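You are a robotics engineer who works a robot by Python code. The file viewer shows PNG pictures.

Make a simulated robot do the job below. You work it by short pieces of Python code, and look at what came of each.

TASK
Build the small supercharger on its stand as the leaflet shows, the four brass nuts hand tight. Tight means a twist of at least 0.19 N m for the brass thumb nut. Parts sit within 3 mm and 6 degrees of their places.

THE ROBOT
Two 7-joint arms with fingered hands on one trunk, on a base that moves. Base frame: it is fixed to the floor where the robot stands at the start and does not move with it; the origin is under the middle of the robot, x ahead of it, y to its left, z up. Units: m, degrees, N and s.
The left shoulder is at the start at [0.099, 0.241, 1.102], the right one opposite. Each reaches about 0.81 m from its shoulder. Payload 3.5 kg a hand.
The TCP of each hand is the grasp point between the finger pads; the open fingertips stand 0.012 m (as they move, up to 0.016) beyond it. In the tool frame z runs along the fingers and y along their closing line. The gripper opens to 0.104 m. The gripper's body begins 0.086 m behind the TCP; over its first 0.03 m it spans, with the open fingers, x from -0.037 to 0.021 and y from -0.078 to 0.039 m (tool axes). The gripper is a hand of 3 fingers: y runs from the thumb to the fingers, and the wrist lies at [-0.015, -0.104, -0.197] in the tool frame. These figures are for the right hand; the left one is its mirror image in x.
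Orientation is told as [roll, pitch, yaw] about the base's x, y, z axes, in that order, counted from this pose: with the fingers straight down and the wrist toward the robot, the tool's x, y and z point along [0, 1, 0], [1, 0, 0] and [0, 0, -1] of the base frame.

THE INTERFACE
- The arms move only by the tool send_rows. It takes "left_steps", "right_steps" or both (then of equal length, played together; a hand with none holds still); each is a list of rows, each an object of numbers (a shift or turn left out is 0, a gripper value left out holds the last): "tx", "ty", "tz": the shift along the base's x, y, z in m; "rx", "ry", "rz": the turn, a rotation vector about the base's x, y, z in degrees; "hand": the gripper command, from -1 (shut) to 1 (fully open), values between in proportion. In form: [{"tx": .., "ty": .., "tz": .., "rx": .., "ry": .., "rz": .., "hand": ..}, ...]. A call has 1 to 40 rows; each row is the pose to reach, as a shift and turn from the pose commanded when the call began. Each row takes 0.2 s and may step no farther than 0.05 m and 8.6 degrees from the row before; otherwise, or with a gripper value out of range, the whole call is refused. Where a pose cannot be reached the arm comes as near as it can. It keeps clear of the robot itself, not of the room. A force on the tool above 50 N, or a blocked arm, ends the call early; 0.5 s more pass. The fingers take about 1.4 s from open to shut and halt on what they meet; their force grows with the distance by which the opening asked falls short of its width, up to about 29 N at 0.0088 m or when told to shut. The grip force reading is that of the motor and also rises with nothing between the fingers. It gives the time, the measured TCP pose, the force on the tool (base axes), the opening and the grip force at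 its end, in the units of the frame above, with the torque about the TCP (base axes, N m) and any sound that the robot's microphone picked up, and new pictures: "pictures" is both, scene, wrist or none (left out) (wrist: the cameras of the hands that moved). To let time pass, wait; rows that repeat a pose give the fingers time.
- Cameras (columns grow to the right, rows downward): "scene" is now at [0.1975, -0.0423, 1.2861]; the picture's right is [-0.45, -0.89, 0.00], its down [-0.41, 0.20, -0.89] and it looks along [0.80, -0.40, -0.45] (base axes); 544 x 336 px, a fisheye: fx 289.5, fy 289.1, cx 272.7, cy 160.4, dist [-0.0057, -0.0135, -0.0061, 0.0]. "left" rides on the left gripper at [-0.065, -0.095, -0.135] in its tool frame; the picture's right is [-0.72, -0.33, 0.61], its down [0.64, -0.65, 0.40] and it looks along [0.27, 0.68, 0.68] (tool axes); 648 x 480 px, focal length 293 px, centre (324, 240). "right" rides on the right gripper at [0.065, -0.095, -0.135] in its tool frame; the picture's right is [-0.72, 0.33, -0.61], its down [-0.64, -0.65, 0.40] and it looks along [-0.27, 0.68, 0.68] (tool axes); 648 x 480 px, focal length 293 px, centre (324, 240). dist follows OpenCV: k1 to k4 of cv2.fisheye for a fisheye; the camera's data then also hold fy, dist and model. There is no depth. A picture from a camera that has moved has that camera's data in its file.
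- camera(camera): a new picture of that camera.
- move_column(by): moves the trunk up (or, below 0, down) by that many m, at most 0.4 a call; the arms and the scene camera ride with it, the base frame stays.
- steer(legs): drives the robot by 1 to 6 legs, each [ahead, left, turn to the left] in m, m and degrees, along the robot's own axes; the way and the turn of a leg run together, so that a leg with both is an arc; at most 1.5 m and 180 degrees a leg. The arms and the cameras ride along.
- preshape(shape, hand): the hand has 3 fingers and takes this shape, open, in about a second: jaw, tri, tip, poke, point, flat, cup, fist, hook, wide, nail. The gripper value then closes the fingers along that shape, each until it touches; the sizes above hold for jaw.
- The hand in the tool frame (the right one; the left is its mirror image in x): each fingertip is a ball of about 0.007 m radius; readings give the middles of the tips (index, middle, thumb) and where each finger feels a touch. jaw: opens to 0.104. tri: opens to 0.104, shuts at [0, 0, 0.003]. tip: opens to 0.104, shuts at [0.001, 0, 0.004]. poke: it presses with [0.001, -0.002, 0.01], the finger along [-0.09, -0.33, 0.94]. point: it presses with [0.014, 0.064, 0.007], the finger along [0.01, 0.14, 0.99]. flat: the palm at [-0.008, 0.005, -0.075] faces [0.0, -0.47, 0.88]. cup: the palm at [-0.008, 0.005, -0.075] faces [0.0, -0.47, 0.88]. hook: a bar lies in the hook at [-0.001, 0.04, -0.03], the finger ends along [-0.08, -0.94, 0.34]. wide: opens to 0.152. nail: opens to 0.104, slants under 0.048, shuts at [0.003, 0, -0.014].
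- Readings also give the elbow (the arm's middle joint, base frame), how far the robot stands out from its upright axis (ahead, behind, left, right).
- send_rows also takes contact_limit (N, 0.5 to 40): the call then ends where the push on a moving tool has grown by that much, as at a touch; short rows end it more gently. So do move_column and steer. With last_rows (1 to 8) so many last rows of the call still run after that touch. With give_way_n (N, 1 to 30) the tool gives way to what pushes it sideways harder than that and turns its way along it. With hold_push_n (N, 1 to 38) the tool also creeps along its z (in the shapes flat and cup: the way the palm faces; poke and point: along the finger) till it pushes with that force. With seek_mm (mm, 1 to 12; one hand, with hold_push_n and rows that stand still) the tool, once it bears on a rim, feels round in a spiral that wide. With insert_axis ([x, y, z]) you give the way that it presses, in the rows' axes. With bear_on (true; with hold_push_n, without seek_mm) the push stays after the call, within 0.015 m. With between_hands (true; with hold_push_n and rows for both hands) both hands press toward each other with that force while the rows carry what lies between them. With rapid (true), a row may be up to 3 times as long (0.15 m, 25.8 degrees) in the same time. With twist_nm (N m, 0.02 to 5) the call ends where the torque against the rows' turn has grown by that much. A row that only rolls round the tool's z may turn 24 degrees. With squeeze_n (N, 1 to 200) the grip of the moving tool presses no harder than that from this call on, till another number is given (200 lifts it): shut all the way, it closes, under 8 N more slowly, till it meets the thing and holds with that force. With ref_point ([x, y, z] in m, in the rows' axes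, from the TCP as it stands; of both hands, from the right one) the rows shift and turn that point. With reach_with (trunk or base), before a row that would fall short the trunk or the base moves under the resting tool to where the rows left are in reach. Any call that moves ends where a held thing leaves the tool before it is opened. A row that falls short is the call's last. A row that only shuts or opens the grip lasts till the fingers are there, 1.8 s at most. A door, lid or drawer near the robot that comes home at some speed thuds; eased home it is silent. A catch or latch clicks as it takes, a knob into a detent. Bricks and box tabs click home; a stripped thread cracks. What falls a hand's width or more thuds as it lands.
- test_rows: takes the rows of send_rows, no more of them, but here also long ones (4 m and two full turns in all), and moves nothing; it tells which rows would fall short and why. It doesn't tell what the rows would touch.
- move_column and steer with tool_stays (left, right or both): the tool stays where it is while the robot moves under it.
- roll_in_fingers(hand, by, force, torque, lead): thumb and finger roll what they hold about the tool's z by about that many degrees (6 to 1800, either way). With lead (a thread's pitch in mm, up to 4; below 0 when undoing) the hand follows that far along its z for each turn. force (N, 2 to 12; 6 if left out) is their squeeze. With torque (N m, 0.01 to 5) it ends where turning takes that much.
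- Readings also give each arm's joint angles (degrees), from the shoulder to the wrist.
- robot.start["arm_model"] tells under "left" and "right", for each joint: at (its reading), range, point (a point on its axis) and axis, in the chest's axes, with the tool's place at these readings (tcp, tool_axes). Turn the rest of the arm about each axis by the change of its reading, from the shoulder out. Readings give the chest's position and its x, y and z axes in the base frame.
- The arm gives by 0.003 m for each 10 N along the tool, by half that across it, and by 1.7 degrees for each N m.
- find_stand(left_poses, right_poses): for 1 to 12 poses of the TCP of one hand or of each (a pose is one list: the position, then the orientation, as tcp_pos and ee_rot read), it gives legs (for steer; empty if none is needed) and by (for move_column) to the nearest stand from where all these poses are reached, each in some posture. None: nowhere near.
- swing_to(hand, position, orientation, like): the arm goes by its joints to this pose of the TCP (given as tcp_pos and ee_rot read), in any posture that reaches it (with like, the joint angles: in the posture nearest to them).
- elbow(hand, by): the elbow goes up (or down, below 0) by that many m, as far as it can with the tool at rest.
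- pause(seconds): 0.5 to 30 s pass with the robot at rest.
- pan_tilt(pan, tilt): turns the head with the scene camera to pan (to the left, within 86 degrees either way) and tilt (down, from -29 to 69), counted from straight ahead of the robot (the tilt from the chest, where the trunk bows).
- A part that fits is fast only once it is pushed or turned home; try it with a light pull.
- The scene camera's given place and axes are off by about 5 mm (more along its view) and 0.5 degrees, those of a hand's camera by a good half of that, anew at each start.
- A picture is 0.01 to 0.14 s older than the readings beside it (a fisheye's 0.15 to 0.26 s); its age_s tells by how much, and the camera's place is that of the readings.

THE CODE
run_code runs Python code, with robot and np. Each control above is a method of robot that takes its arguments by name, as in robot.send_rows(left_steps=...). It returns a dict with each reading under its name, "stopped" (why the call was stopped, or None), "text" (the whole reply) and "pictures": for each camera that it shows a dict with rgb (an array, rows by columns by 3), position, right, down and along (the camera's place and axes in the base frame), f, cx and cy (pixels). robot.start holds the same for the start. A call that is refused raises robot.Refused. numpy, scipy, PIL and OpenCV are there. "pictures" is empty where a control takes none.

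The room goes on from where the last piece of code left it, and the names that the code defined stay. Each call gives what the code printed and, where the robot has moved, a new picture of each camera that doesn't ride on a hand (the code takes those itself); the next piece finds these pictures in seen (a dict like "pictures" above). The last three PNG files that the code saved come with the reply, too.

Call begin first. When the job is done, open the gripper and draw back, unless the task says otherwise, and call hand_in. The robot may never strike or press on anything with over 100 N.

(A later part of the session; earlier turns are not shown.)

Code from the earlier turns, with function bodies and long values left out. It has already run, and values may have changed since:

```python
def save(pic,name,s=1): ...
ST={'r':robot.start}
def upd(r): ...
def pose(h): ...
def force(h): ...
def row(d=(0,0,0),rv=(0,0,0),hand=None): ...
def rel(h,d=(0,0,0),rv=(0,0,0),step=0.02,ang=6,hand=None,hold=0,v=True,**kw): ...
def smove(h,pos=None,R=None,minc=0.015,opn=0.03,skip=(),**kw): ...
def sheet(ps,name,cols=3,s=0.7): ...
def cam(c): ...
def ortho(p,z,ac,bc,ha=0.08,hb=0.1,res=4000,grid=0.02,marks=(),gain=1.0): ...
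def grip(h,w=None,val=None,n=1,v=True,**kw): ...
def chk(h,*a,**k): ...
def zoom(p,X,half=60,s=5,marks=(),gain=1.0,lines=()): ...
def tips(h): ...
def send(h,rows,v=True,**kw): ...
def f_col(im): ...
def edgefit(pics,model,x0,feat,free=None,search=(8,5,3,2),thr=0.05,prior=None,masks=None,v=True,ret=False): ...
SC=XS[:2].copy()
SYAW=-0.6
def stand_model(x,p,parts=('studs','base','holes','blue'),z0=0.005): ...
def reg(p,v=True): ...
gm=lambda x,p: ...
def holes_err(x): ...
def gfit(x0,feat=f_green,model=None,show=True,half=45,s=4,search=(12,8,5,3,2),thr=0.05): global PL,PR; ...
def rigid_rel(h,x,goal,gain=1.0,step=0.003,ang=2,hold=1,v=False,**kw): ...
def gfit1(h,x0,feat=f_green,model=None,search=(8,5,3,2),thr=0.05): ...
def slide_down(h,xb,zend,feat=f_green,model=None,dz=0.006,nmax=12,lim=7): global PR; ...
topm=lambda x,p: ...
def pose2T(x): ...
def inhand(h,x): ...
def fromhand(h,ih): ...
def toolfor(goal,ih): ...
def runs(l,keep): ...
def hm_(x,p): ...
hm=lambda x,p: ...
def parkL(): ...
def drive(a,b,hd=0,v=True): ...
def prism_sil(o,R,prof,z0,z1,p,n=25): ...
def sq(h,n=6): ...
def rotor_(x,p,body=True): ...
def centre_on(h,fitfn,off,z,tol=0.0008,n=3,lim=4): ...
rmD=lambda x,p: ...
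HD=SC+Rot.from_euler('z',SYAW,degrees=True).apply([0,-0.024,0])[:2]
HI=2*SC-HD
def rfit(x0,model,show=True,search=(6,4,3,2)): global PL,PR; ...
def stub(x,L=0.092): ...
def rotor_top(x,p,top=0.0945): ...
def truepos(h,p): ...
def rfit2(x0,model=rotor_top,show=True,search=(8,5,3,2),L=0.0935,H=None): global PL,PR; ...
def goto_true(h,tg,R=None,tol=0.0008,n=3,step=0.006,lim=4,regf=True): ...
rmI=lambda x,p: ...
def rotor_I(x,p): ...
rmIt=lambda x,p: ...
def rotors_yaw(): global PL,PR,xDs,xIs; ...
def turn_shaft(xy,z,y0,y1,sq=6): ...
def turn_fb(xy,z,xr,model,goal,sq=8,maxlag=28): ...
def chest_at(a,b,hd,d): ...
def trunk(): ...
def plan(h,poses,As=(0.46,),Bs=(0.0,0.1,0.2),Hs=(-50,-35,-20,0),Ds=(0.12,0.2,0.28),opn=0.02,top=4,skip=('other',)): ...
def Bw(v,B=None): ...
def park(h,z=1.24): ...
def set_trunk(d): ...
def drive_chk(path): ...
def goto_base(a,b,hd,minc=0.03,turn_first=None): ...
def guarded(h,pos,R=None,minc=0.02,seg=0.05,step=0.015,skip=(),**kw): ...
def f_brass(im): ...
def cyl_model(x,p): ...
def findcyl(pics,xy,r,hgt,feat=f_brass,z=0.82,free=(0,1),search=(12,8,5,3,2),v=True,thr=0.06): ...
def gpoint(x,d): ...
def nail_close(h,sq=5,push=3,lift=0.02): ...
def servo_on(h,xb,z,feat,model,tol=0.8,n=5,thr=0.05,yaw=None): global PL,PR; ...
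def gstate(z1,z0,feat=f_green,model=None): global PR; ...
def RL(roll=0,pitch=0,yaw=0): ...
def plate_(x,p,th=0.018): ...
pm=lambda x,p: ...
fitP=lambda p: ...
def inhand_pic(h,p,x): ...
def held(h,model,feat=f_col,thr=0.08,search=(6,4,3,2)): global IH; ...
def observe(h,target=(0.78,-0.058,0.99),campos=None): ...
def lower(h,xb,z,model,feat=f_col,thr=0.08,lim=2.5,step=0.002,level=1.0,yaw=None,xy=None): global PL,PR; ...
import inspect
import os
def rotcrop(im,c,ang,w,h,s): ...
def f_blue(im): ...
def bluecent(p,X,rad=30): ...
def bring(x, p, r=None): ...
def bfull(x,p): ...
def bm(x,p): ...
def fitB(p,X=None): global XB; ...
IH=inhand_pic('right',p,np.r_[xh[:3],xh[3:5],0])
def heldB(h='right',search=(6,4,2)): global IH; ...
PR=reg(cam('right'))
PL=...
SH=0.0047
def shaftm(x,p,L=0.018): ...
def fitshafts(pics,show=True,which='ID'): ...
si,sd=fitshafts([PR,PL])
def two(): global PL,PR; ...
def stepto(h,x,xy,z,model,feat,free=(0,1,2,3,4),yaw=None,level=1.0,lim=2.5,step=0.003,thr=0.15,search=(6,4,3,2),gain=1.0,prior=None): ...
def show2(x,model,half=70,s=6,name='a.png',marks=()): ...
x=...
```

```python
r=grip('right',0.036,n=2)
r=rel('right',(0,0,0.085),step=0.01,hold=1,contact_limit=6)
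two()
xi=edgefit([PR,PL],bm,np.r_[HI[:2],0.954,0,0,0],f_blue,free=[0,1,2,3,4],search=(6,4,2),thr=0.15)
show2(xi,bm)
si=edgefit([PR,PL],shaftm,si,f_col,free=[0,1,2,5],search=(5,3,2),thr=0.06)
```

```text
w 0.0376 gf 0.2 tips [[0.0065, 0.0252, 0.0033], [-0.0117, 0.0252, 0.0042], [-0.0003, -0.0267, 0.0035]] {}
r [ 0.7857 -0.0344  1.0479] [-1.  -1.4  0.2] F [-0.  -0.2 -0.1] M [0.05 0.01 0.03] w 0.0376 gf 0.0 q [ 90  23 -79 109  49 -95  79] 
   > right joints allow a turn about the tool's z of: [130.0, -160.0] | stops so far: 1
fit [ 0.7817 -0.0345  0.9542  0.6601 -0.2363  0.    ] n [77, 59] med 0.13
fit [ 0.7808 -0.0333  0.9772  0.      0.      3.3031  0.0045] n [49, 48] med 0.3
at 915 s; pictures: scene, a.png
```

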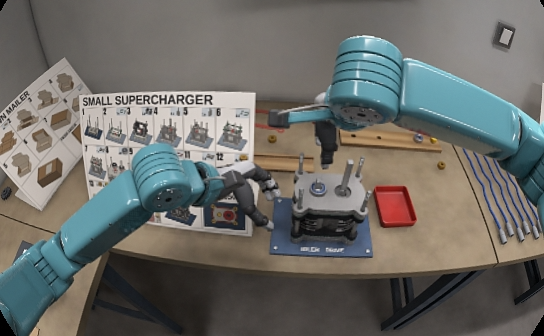

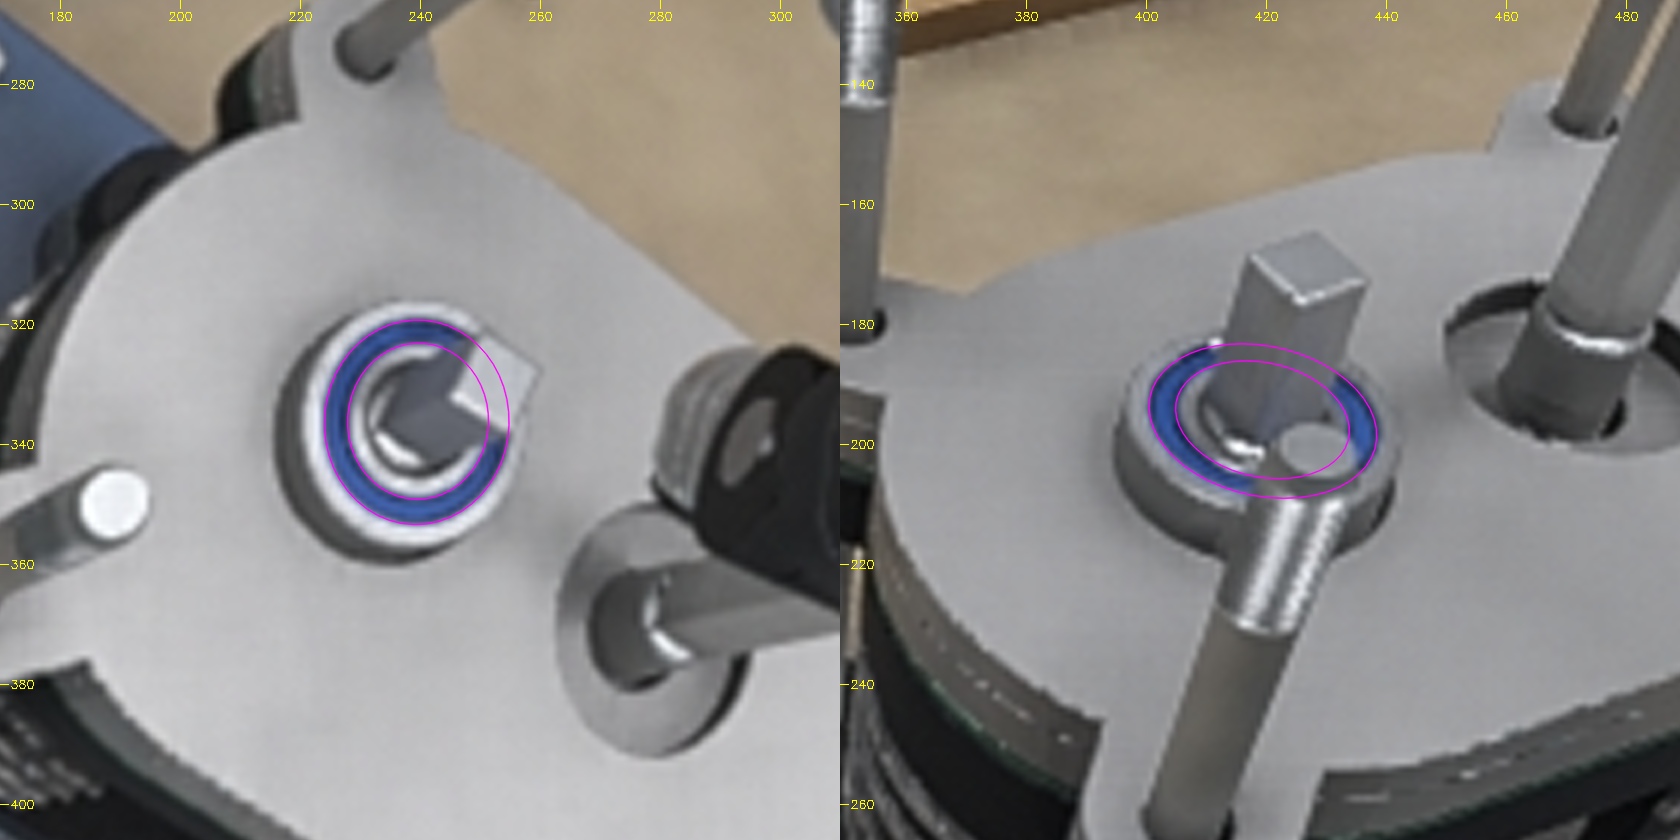

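```python
guarded('right',(0.80,-0.12,1.08),RL(0,0,0))
two();sd=edgefit([PR,PL],lambda x,p:shaftm(x,p,0.05),np.r_[HD[:2],1.027,0,0,0,0.0045],f_col,free=[0,1,2,5],search=(5,3,2),thr=0.06)
show2(sd,shaftm,40,6)
OBSL=(pose('left')[0].copy(),pose('left')[1].copy())
def park_left():
    t,R=pose('left')
    smove('left',t+[-0.05,0.0,0.06],R,minc=0.01,v=False,opn=0.03)
    park('left')
park_left()
guarded('right',(0.80,-0.25,1.10),RL(0,0,0))
goto_base(0.38,-0.08,0);set_trunk(0.08)
guarded('right',(1.0,-0.37,0.98),RL(0,0,0))
guarded('right',(1.0854,-0.3745,0.885),RL(0,0,0))
r=grip('right',0.046,n=2)
p=cam('right');XB=fitB(p,np.r_[1.0854,-0.3765,0.8456])
save(zoom(p,XB[:3],100,4,lines=bm(XB,p)),'b.png')
```

```text
r [ 0.8016 -0.1215  1.0817] [0.  0.1 0.3] F [ 0.1 -0.5  0.6] M [-0.03 -0.02  0.  ] w 0.0376 gf 0.1 q [ 91  37 -73 112  56 -92  68] 
   clear [(0.053, 'shaft', 'thumb'), (0.063, 'studs', 'fing')]
fit [ 0.7808 -0.0819  1.0272  0.      0.      4.0605  0.0045] n [49, 48] med 0.25
r [ 0.8005 -0.2484  1.0977] [-0.3  0.1 -0. ] F [-0.5 -0.1 -0.3] M [-0.01 -0.01  0.  ] w 0.0376 gf 0.0 q [ 90  57 -68 113  64 -84  52] 
   clear [(0.148, 'studs', 'fing'), (0.167, 'shaft', 'thumb')]
base [ 0.3837 -0.0806 -0.7   ] (0.158, 'studs', 'fing', 'right')
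trunk 0.08 None
r [ 1.0019 -0.3669  0.9816] [-0.2  0.   0.1] F [-0.4  0.2 -0.2] M [ 0.03 -0.    0.  ] w 0.0376 gf 0.1 q [ 70  43 -47  90  47 -80  33] 
   clear [(0.182, 'monitor', 'wrist'), (0.207, 'studs', 'cam')]
r [ 1.0854 -0.3734  0.8864] [ 0.4 -0.1  0.1] F [-0.5 -0.1  0.1] M [0.   0.02 0.  ] w 0.0376 gf 0.1 q [ 71  27 -50  53  45 -60  18] 
   clear [(0.127, 'table', 'palm'), (0.13, 'wall', 'fing')]
w 0.0451 gf 0.1 tips [[0.006, 0.0304, 0.0037], [-0.0112, 0.0299, 0.0043], [-0.0006, -0.03, 0.0032]] {}
fit [ 1.0858 -0.3771  0.8456  0.      0.      0.    ] n [87] med 0.09
at 937 s; pictures: scene, a.png, b.png
```

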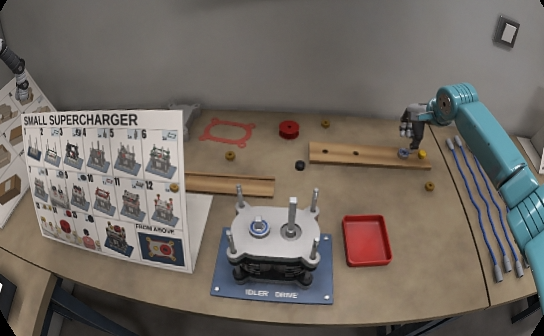

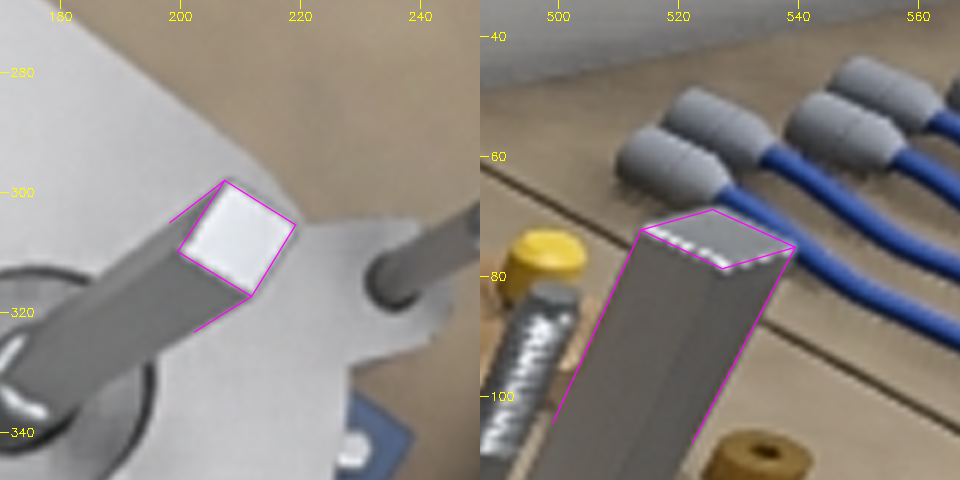

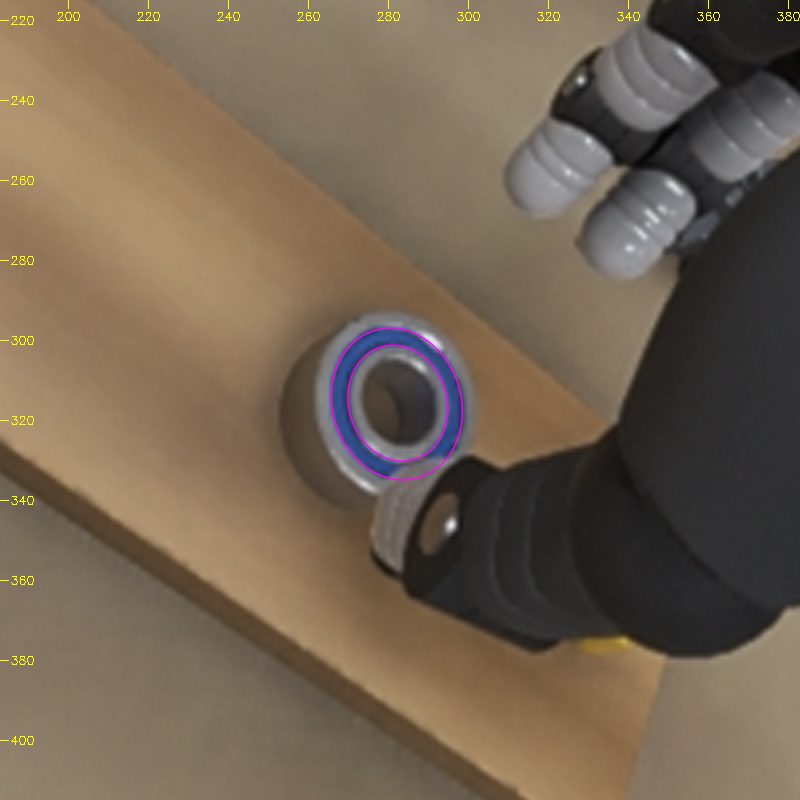

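```python
p=centre_on('right',fitB,(-0.0018,0.001,0),0.86,n=2)
p=centre_on('right',fitB,(-0.0018,0.001,0),0.845,n=1,lim=3)
r=send('right',[row()]*2,v=False);print(pose('right')[0],r['right_mean force'],r.get('right_touch'))
if r.get('right_touch'): r=rel('right',(0,0,0.001),hold=2);
r=grip('right',val=-1,n=3,squeeze_n=10)
r=rel('right',(0,0,0.03),step=0.005,hold=1)
IH=(np.array([-0.002,-0.002,0.0]),RL(0,0,0).T)
p,x=heldB(search=(10,6,4,2))
save(zoom(p,x[:3],100,4,lines=bm(x,p)),'b.png')
```

```text
fit [ 1.0858 -0.3771  0.8456  0.      0.      0.    ] n [88] med 0.09
  d [ -0.6  -1.7 -26.1]
fit [ 1.0858 -0.377   0.8456  0.      0.      0.    ] n [96] med 0.18
  d [ 0.1  2.  -0.2]
fit [ 1.086  -0.3763  0.8456  0.      0.      0.    ] n [96] med 0.2
  d [  1.   -0.3 -14.4]
[ 1.0853 -0.3756  0.8463] [-0.37, -0.04, 1.05] [[0.0105, 0.0319, 0.0127], None, None]
r [ 1.0852 -0.3755  0.8463] [ 0.4 -0.2  0.1] F [0.5 0.6 0.5] M [-0.01 -0.03  0.02] w 0.0465 gf 0.1 q [ 68  25 -50  48  44 -54  16] 
   > right_mean force: [0.16, 0.52, 0.72] | right_touch: [[0.0093, 0.0316, 0.0124], -, -] | right joints allow a turn about the tool's z of: [50.0, -20.0] | stops so far: 1
w 0.0249 gf 6.8 tips [[0.0052, 0.0182, 0.0046], [-0.0109, 0.0179, 0.003], [-0.0004, -0.0233, 0.0025]] {'right_touch': [[0.0056, 0.0141, 0.005], [-0.0094, 0.0132, 0.0041], [-0.0005, -0.0173, 0.0034]]}
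r [ 1.0868 -0.376   0.8756] [ 0.4 -0.2  0.1] F [-0.6  0.  -0.4] M [0.   0.   0.02] w 0.0242 gf 7.5 q [ 70  26 -49  52  44 -58  17] 
   > right_touch: [[0.0054, 0.0134, 0.004], [-0.0091, 0.0129, 0.005], [-0.0011, -0.0178, 0.0026]] | right joints allow a turn about the tool's z of: [60.0, -30.0] | stops so far: 1
held [-0.0016 -0.0018  0.0005] [-2.1  0.6] 0.18 90 0.0242 7.5 [[0.0054, 0.0134, 0.004], [-0.0091, 0.0129, 0.005], [-0.0011, -0.0178, 0.0026]]
at 945 s; pictures: scene, b.png
```

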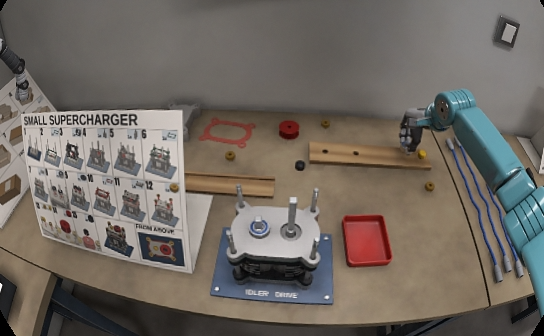

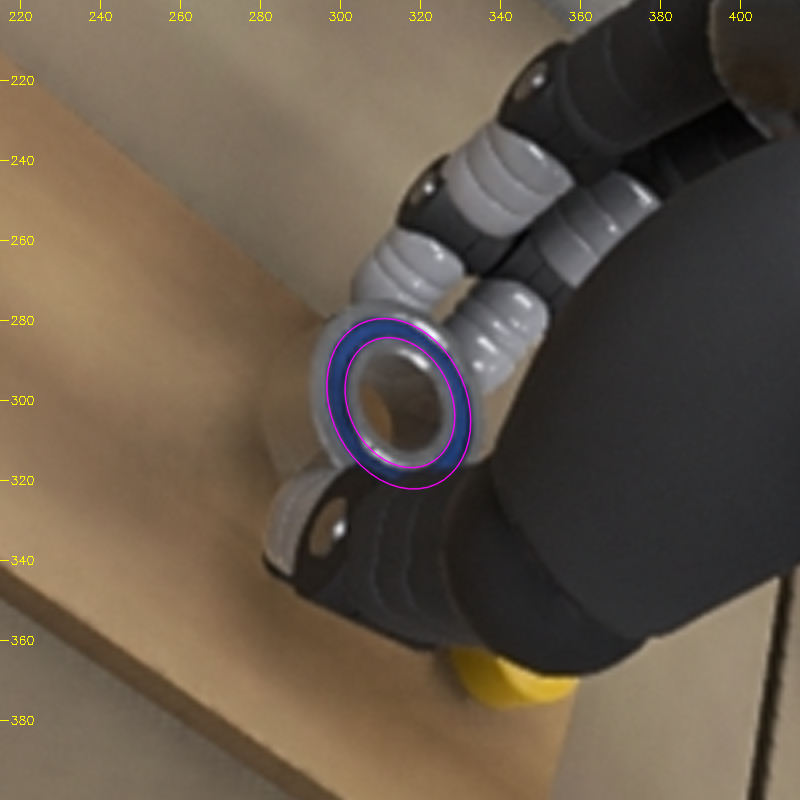

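```python
def to_stand_right(xy=None,z=1.085):
    guarded('right',(0.98,-0.36,1.02),pose('right')[1])
    guarded('right',(0.88,-0.32,1.10),pose('right')[1])
    goto_base(0.28,0.02,0);set_trunk(0.12)
    if xy is not None: guarded('right',np.r_[xy[:2],z],RL(0,0,0),minc=0.01)
to_stand_right(sd[:2]+[0.002,0.002])
PL=observe('left',target=(0.78,-0.07,0.995))
p,x=heldB()
x[5]=0
x,ok=stepto('right',x,sd[:2],1.055,bm,f_blue,step=0.01,lim=4)
x,ok=stepto('right',x,sd[:2],1.046,bm,f_blue)
sheet([PR,PL],'b.png',2,1.2)
show2(x,bm,marks=[sd[:3]])
```

```text
r [ 0.9793 -0.3592  1.0212] [ 0.4 -0.2  0.1] F [0.1 0.3 0.1] M [ 0.02 -0.    0.01] w 0.0242 gf 7.1 q [ 72  44 -44  97  50 -87  35] 
   clear [(0.171, 'monitor', 'palm'), (0.217, 'studs', 'cam')]
r [ 0.8803 -0.322   1.1013] [ 0.4 -0.2 -0.1] F [ 0.1 -0.2  0.7] M [-0.02  0.04 -0.03] w 0.0242 gf 6.9 q [  81   48  -43  119   61 -105   52] 
   clear [(0.173, 'chest', 'fore'), (0.184, 'monitor', 'palm')]
base [ 0.284   0.0192 -0.6   ] (0.125, 'studs', 'thumb', 'right')
trunk 0.12 None
r [ 0.782  -0.0811  1.0853] [ 0.1 -0.1 -0.2] F [ 0.  -0.1 -0.4] M [ 0.01 -0.01  0.  ] w 0.0242 gf 7.0 q [  82   28  -61  113   48 -104   68] 
   clear [(0.046, 'shaft', 'thumb'), (0.077, 'studs', 'fing')]
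look [0.8194 0.0221 1.0565] [ 32. -20. -70.] (0.047, 'leaf', 'thumb') [ 61.7  27.5 -55.9 115.   34.1 -59.7  -0.5]
held [-0.002  -0.0019 -0.    ] [-0.5  0.8] 0.18 89 0.0242 7.1 [[0.0053, 0.0137, 0.0039], [-0.0093, 0.0123, 0.0035], [-0.0013, -0.017, 0.0026]]
[-0.2  0.8] 1.056 [0.1 1.6 0. ] 0.24 130 F [-1.3  0.   0.1] 0.0241 6.5
[0.4 0.3] 1.0467 [-0.3 -0.6  0. ] 0.24 143 F [ 0.3 -0.1 -0.1] 0.0241 7.3
at 967 s; pictures: scene, b.png, a.png
```

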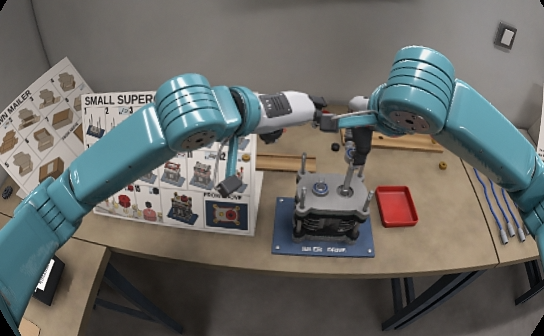

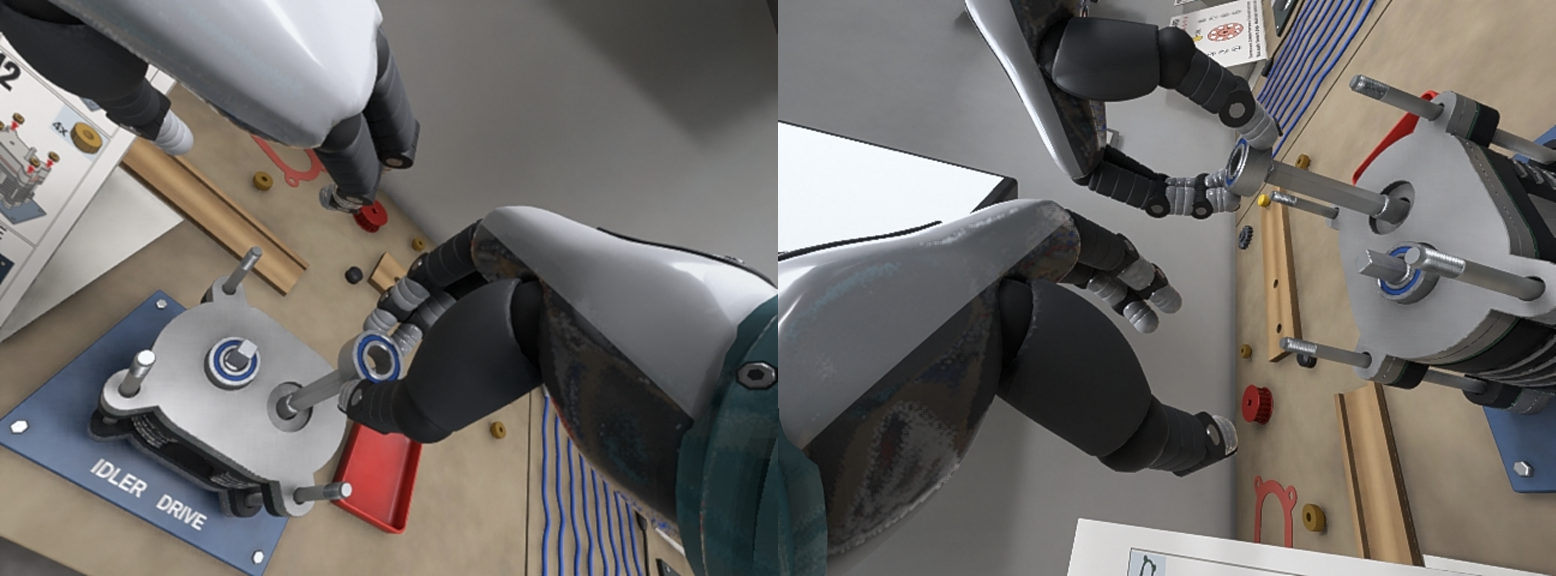

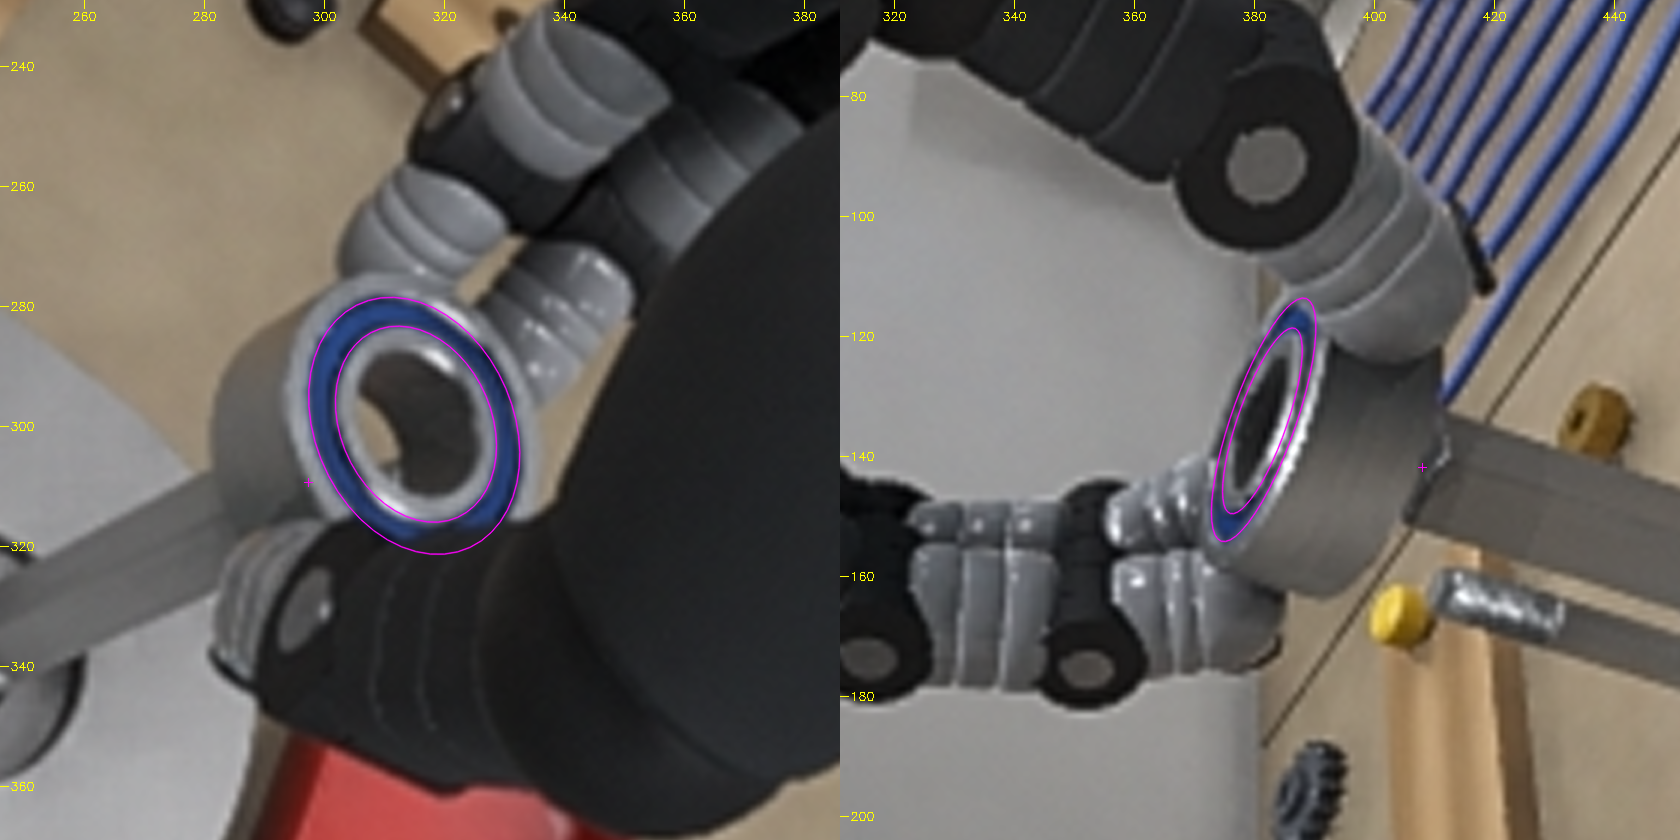

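```python
t,R=pose('right')
w=chk('right',t-[0,0,0.087],R,0.016,('shaft','studs'));print(w)
if w[0][0]>0.012:
  for z in (1.042,1.038,1.032,1.022,1.012,1.002,0.992,0.982,0.975):
    x,ok=stepto('right',x,sd[:2],z,bm,f_blue,level=0.5,step=0.002)
    if not ok:break
sheet([PR,PL],'b.png',2,1.2)
```

```text
((0.04, 'other', 'palm'), 0.0, array([ 68.,  31., -71., 115.,  31., -91.,  72.]))
[-0.8  1.3] 1.0425 [ 0.3 -0.3  0. ] 0.26 143 F [-0.6 -0.3 -0.5] 0.0241 7.1
[-0.5  0.2] 1.0383 [-1.3 -0.7  0. ] 0.28 162 F [-0.1  0.5 -0.1] 0.0252 6.7
[ 0.1 -1. ] 1.031 [ 0.8 -0.6  0. ] 0.3 153 F [-0.5  0.5 -0.2] 0.0266 6.6
[-0.4 -0.1] 1.0228 [ 0.  -0.9  0. ] 0.32 165 F [ 0.5 -0.3  0.5] 0.025 7.2
[-0.3 -0.6] 1.0095 [ 1.5 -0.3  0. ] 0.25 113 F [-0.7  0.2 -0.4] 0.0238 7.0
[-1. -0.] 1.0023 [ 0.2 -1.5  0. ] 0.28 111 F [ 0.1 -0.7 -0.7] 0.0216 6.8
[ 0.4 -0.1] 0.9934 [ 0.6 -0.3  0. ] 0.25 107 F [-0.6  0.2 -1.2] 0.0216 7.0
r [ 0.7833 -0.081   0.9862] [-0.2  0.3 -0.3] F [-0.2  1.2  0.7] M [-0.03  0.01  0.01] w 0.0095 gf 0.0 q [ 72  30 -69 114  37 -95  70] STOP stopped in row 6 (right hand): the held thing left the tool; the commanded pose is now the measured one
   > right joints allow a turn about the tool's z of: [60.0, -210.0] | stops so far: 1 | stopped in row 6 (right hand): the held thing left the tool; the commanded pose is now the measured one
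[-2.8 10.7] 0.9936 [-40.8  21.2   0. ] 0.0 4 F [-0.2  1.2  0.7] 0.0095 0.0
at 977 s; pictures: scene, b.png
```

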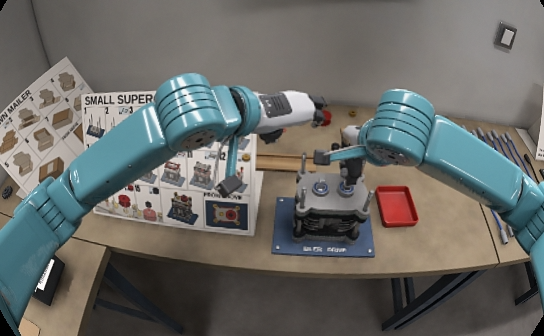

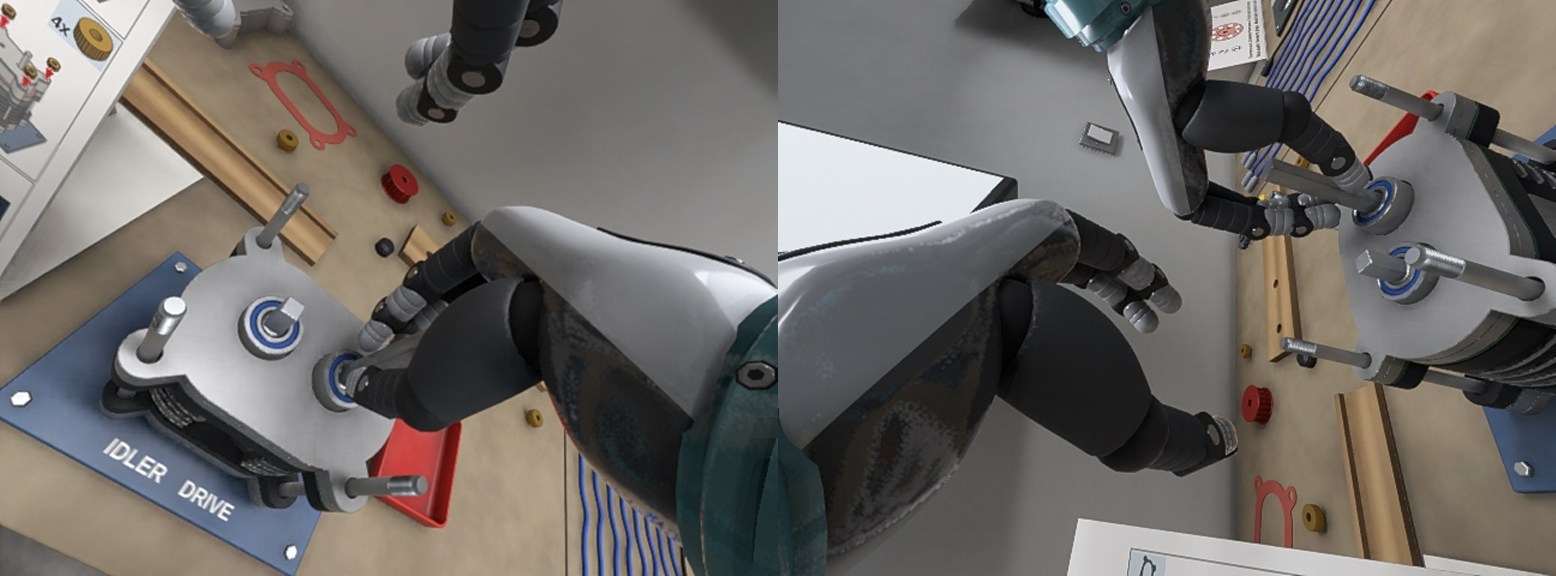

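```python
r=grip('right',0.036,n=2)
r=rel('right',(0,0,0.085),step=0.01,hold=1,contact_limit=6)
guarded('right',(0.80,-0.12,1.075),RL(0,0,0))
two()
xd=edgefit([PR,PL],bm,np.r_[HD[:2],0.954,0,0,0],f_blue,free=[0,1,2,3,4],search=(6,4,2),thr=0.15)
xi=edgefit([PR,PL],bm,xi,f_blue,free=[0,1,2,3,4],search=(6,4,2),thr=0.15)
si=edgefit([PR,PL],shaftm,si,f_col,free=[0,1,2,5],search=(5,3,2),thr=0.06)
sd=edgefit([PR,PL],lambda x,p:shaftm(x,p,0.05),sd,f_col,free=[0,1,2,5],search=(5,3,2),thr=0.06)
sheet([zoom(p,np.r_[SC,0.975],100,4,lines=bm(xd,p)+bm(xi,p)+shaftm(si,p)+shaftm(sd,p)) for p in (PR,PL)],'a.png',2,1)
```

```text
w 0.0338 gf 0.0 tips [[0.0058, 0.0249, 0.0039], [-0.0109, 0.0252, 0.0041], [-0.0002, -0.026, 0.0024]] {}
r [ 0.7826 -0.0814  1.0711] [-0.2  0.3 -0.3] F [-0.5 -0.1  0. ] M [-0.    0.01  0.03] w 0.0338 gf 0.1 q [  80   28  -62  114   46 -104   68] 
   > right joints allow a turn about the tool's z of: [140.0, -170.0] | stops so far: 1
r [ 0.8005 -0.1188  1.0753] [ 0.  -0.3 -0.2] F [ 0.5 -0.2  0.1] M [-0.02 -0.04 -0.02] w 0.0338 gf 0.1 q [ 80  34 -60 112  48 -99  62] 
   clear [(0.048, 'shaft', 'thumb'), (0.058, 'studs', 'fing')]
fit [ 0.7803 -0.0821  0.9595  0.4865 -3.7355  0.    ] n [78, 78] med 0.17
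fit [ 0.7814 -0.0339  0.9545  0.3603  0.632   0.    ] n [82, 61] med 0.16
fit [ 0.7805 -0.0327  0.9774  0.      0.     -0.087   0.0045] n [48, 39] med 0.33
fit [ 0.7807 -0.0818  1.0273  0.      0.      2.8874  0.0045] n [48, 50] med 0.25
at 984 s; pictures: scene, a.png
```

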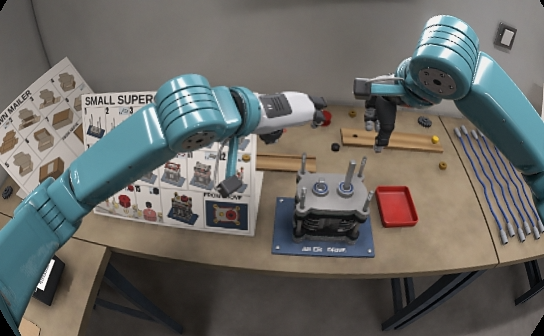

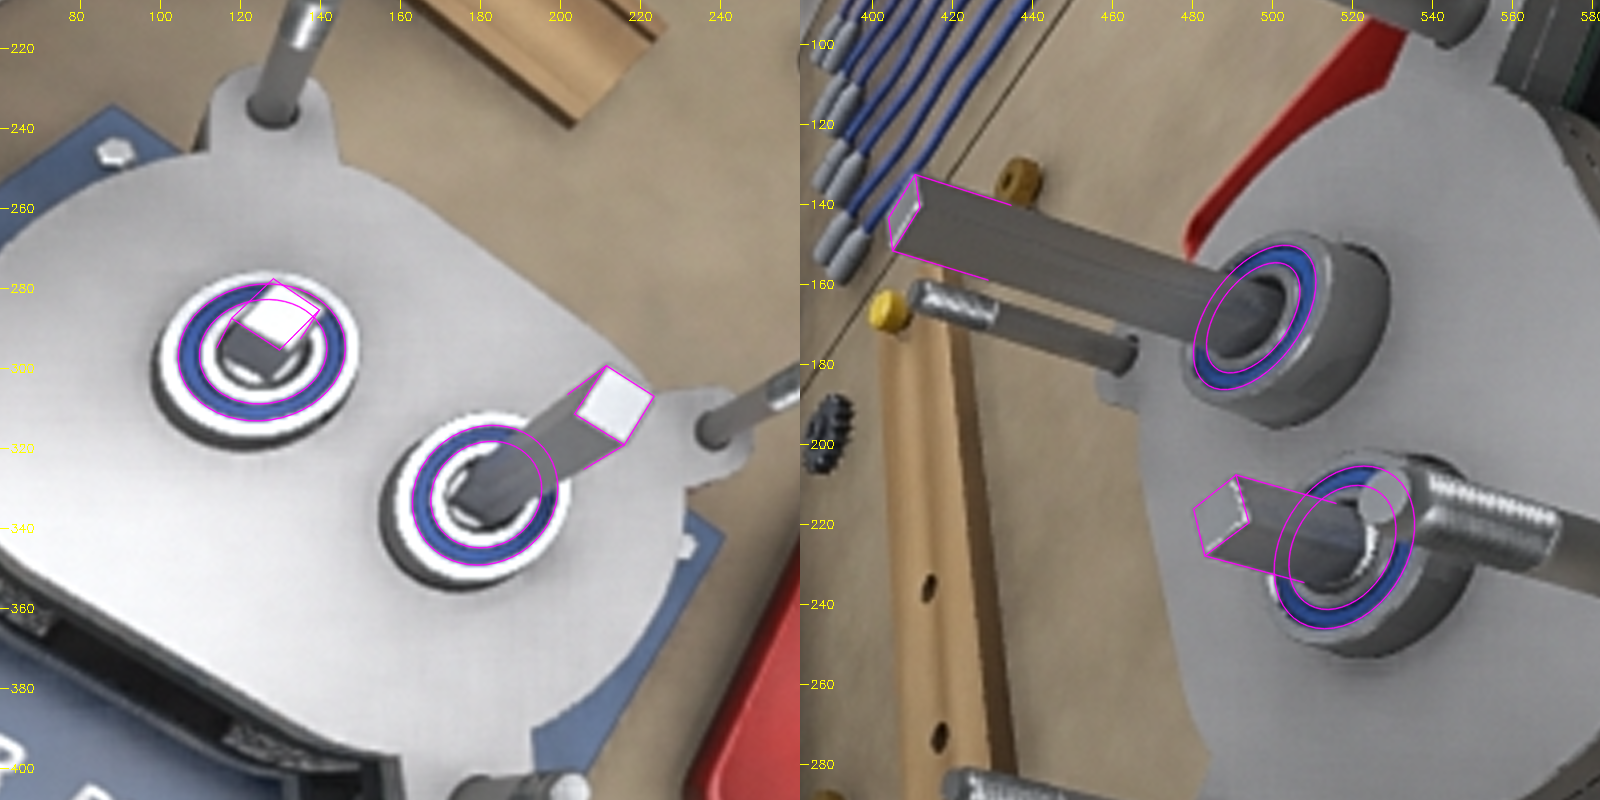

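```python
r=grip('right',0.046,n=2)
guarded('right',(0.7803,-0.0795,1.06),RL(0,0,0),minc=0.005)
r=rel('right',(0,0,-0.06),step=0.01,hold=1,contact_limit=4,v=False)
goto_true('right',(0.7803,-0.0795,0.963),RL(0,0,0),lim=3)
print(tips('right'))
for i in range(5):
    r=rel('right',(-0.005 if i==0 else -0.0015,0,0),step=0.001,hold=1,contact_limit=2,v=False)
    xd,med,nn=edgefit(two(),bm,xd,f_blue,free=[0,1,2,3,4],search=(8,5,3,2),thr=0.15,v=False,ret=True)
    print(xd,round(med,2),nn,force('right').round(1),r.get('right_touch'),truepos('right',PR))
    if xd[2]<0.956 or r['stopped']:break
show2(xd,bm)
```

```text
w 0.0435 gf 0.0 tips [[0.006, 0.0285, 0.0044], [-0.0104, 0.0301, 0.0041], [0.0003, -0.0315, 0.0033]] {}
r [ 0.7817 -0.0803  1.0613] [-0.2  0.2  0.1] F [-0.5  0.2 -0.6] M [0.03 0.02 0.01] w 0.0435 gf 0.0 q [  79   28  -63  114   46 -103   68] 
   clear [(0.029, 'shaft', 'thumb'), (0.043, 'other', 'palm')]
  goto err [0.9 0.7 0.9] 2
[[ 0.8081 -0.0748  0.9594]
 [ 0.8098 -0.0912  0.9598]
 [ 0.7481 -0.0808  0.9605]]
[ 0.7807 -0.0825  0.959   0.0632 -4.1607  0.    ] 0.17 155 [-0.1  0.5  0. ] None [ 0.7765 -0.0791  0.9636]
[ 0.7807 -0.0824  0.9591  0.0943 -4.126   0.    ] 0.21 155 [ 0.8  0.  -0.2] None [ 0.7748 -0.0781  0.9629]
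[ 0.7805 -0.0824  0.9587  0.8836 -4.8616  0.    ] 0.18 155 [0.1 0.3 0.2] None [ 0.7738 -0.0779  0.963 ]
[ 0.7811 -0.082   0.9537  0.2015 -0.2471  0.    ] 0.16 155 [-0.5 -0.7  0.6] None [ 0.7713 -0.0782  0.9633]
at 996 s; pictures: scene, a.png
```

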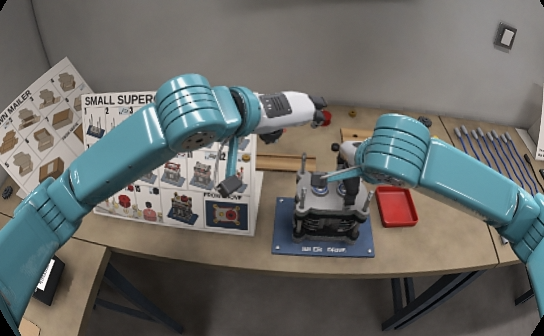

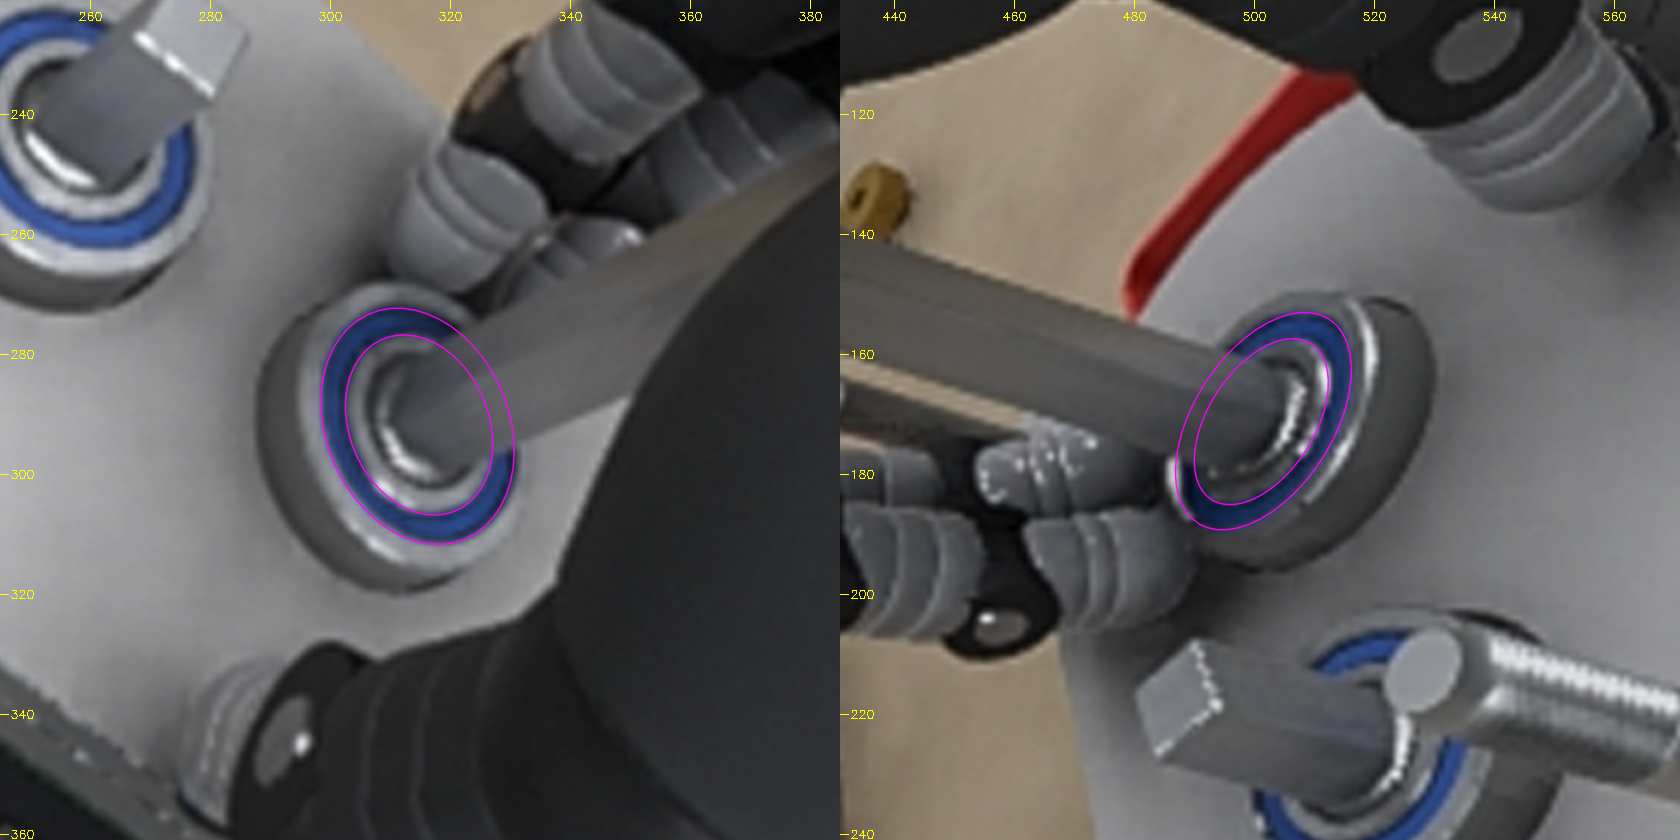

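```python
r=rel('right',(0.008,0,0.004),step=0.004,v=False)
r=rel('right',(0,0,0.10),step=0.015,hold=1,contact_limit=6,v=False)
guarded('right',(0.80,-0.25,1.10),RL(0,0,0))
t,R=pose('left');smove('left',t+[-0.05,0.03,0.09],R,minc=0.01,v=False,opn=0.03);park('left')
for yaw in (-40,0,40,70):
    print(yaw);o=plan('right',[((1.195,-0.445,0.835),RL(0,0,yaw)),((1.17,-0.445,0.92),RL(0,0,yaw))],As=(0.46,),Bs=(-0.35,-0.2,-0.1),Hs=(-20,0,20),Ds=(0.0,0.08),opn=0.04,top=2)
```

```text
r [ 0.8008 -0.249   1.1024] [-0.2 -0.1  0.2] F [ 0.1 -0.3 -0.2] M [0.01 0.01 0.  ] w 0.0434 gf 0.1 q [ 78  54 -51 113  59 -92  47] 
   clear [(0.151, 'studs', 'fing'), (0.169, 'shaft', 'thumb')]
-40
(29.0, (0.46, -0.35, 20, 0.0), (0.019, 'wall', 'fing'), 25) [[106, 35, -111, 73, 61, -80, 105], [116, 39, -108, 83, 65, -90, 104]]
(29.0, (0.46, -0.35, 20, 0.08), (0.019, 'wall', 'fing'), 34) [[92, 26, -112, 55, 60, -70, 103], [103, 34, -111, 73, 62, -81, 105]]
0
(18.0, (0.46, -0.35, 0, 0.0), (0.008, 'wall', 'fing'), 31) [[88, 8, -72, 49, 45, -63, 43], [94, 14, -70, 63, 47, -76, 46]]
(18.0, (0.46, -0.35, 20, 0.0), (0.008, 'wall', 'fing'), 31) [[79, 48, -67, 84, 44, -71, 57], [87, 51, -64, 94, 49, -84, 57]]
40
(29.0, (0.46, -0.35, 0, 0.0), (0.019, 'wall', 'fing'), 29) [[90, 7, -65, 31, 77, -55, -23], [94, 16, -66, 52, 75, -65, -8]]
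(29.0, (0.46, -0.35, 20, 0.0), (0.019, 'wall', 'fing'), 49) [[79, 51, -64, 75, 74, -56, 0], [86, 56, -62, 85, 75, -66, 6]]
70
(39.0, (0.46, -0.35, 20, 0.0), (0.029, 'wall', 'wrist'), 41) [[81, 44, -60, 54, 96, -67, -49], [88, 50, -59, 68, 96, -74, -38]]
(39.0, (0.46, -0.2, 20, 0.0), (0.029, 'wall', 'wrist'), 33) [[81, 53, -57, 40, 104, -76, -71], [86, 62, -56, 57, 104, -82, -58]]
at 1010 s; pictures: scene
```

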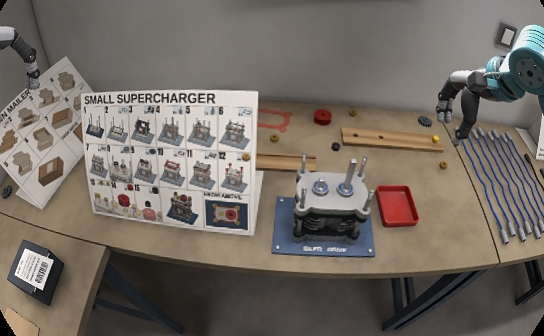

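```python
print({k:v for k,v in ST['r'].items() if k not in('text','pictures') and not k.startswith(('left_','right_'))})
r=upd(robot.pan_tilt(pan=-25,tilt=62));S=cam('scene')
sheet([S,ortho(S,0.0,0.8,-0.3,0.5,0.7,res=700,grid=0.1)],'a.png',2,1.3)
r=upd(robot.pan_tilt(pan=5,tilt=45))
```

```text
{'stopped': None, 'time': 1010.0, "left joints allow a turn about the tool's z of": [90.0, -30.0], 'trunk travel left (down, up)': [-0.319, 0.435], 'robot x, y, heading': [0.2766, -0.0656, -17.9], 'stands out': [0.588, 0.24, 0.605, 0.546], 'chest position': [0.3127, -0.0758, 1.2222], 'chest axes': [[0.9454, -0.3051, -0.1144], [0.3072, 0.9517, 0.0001], [0.1089, -0.0353, 0.9934]], 'head pan, tilt': [5.1, 45.0], 'stops so far': 1}
at 1013 s; pictures: scene
```

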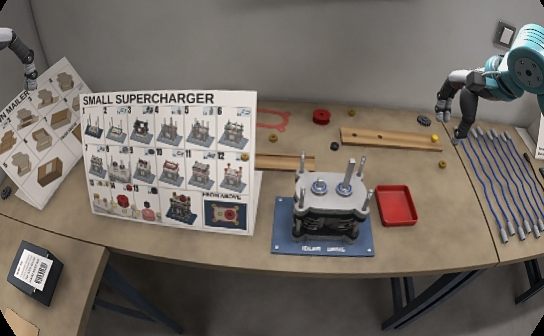

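View a.png

```text
The path a.png is not an absolute path, it should start with `/`. Maybe you meant /a.png?
```

```python
sheet([S,ortho(S,0.0,0.8,-0.3,0.5,0.7,res=700,grid=0.1)],'c.png',2,1.3)
```

```text
at 1013 s; pictures: none, as the robot has not moved
```

```python
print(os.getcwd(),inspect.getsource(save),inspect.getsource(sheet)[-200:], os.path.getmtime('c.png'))
import time
```

```text
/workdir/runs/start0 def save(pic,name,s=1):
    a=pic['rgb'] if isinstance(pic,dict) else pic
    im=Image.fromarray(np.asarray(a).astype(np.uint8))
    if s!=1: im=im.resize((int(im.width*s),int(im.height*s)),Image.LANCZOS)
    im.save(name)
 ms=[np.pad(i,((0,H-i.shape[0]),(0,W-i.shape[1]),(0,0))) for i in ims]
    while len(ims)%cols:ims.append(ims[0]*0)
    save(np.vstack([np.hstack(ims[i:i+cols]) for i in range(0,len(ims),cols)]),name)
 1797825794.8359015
at 1013 s; pictures: none, as the robot has not moved
```

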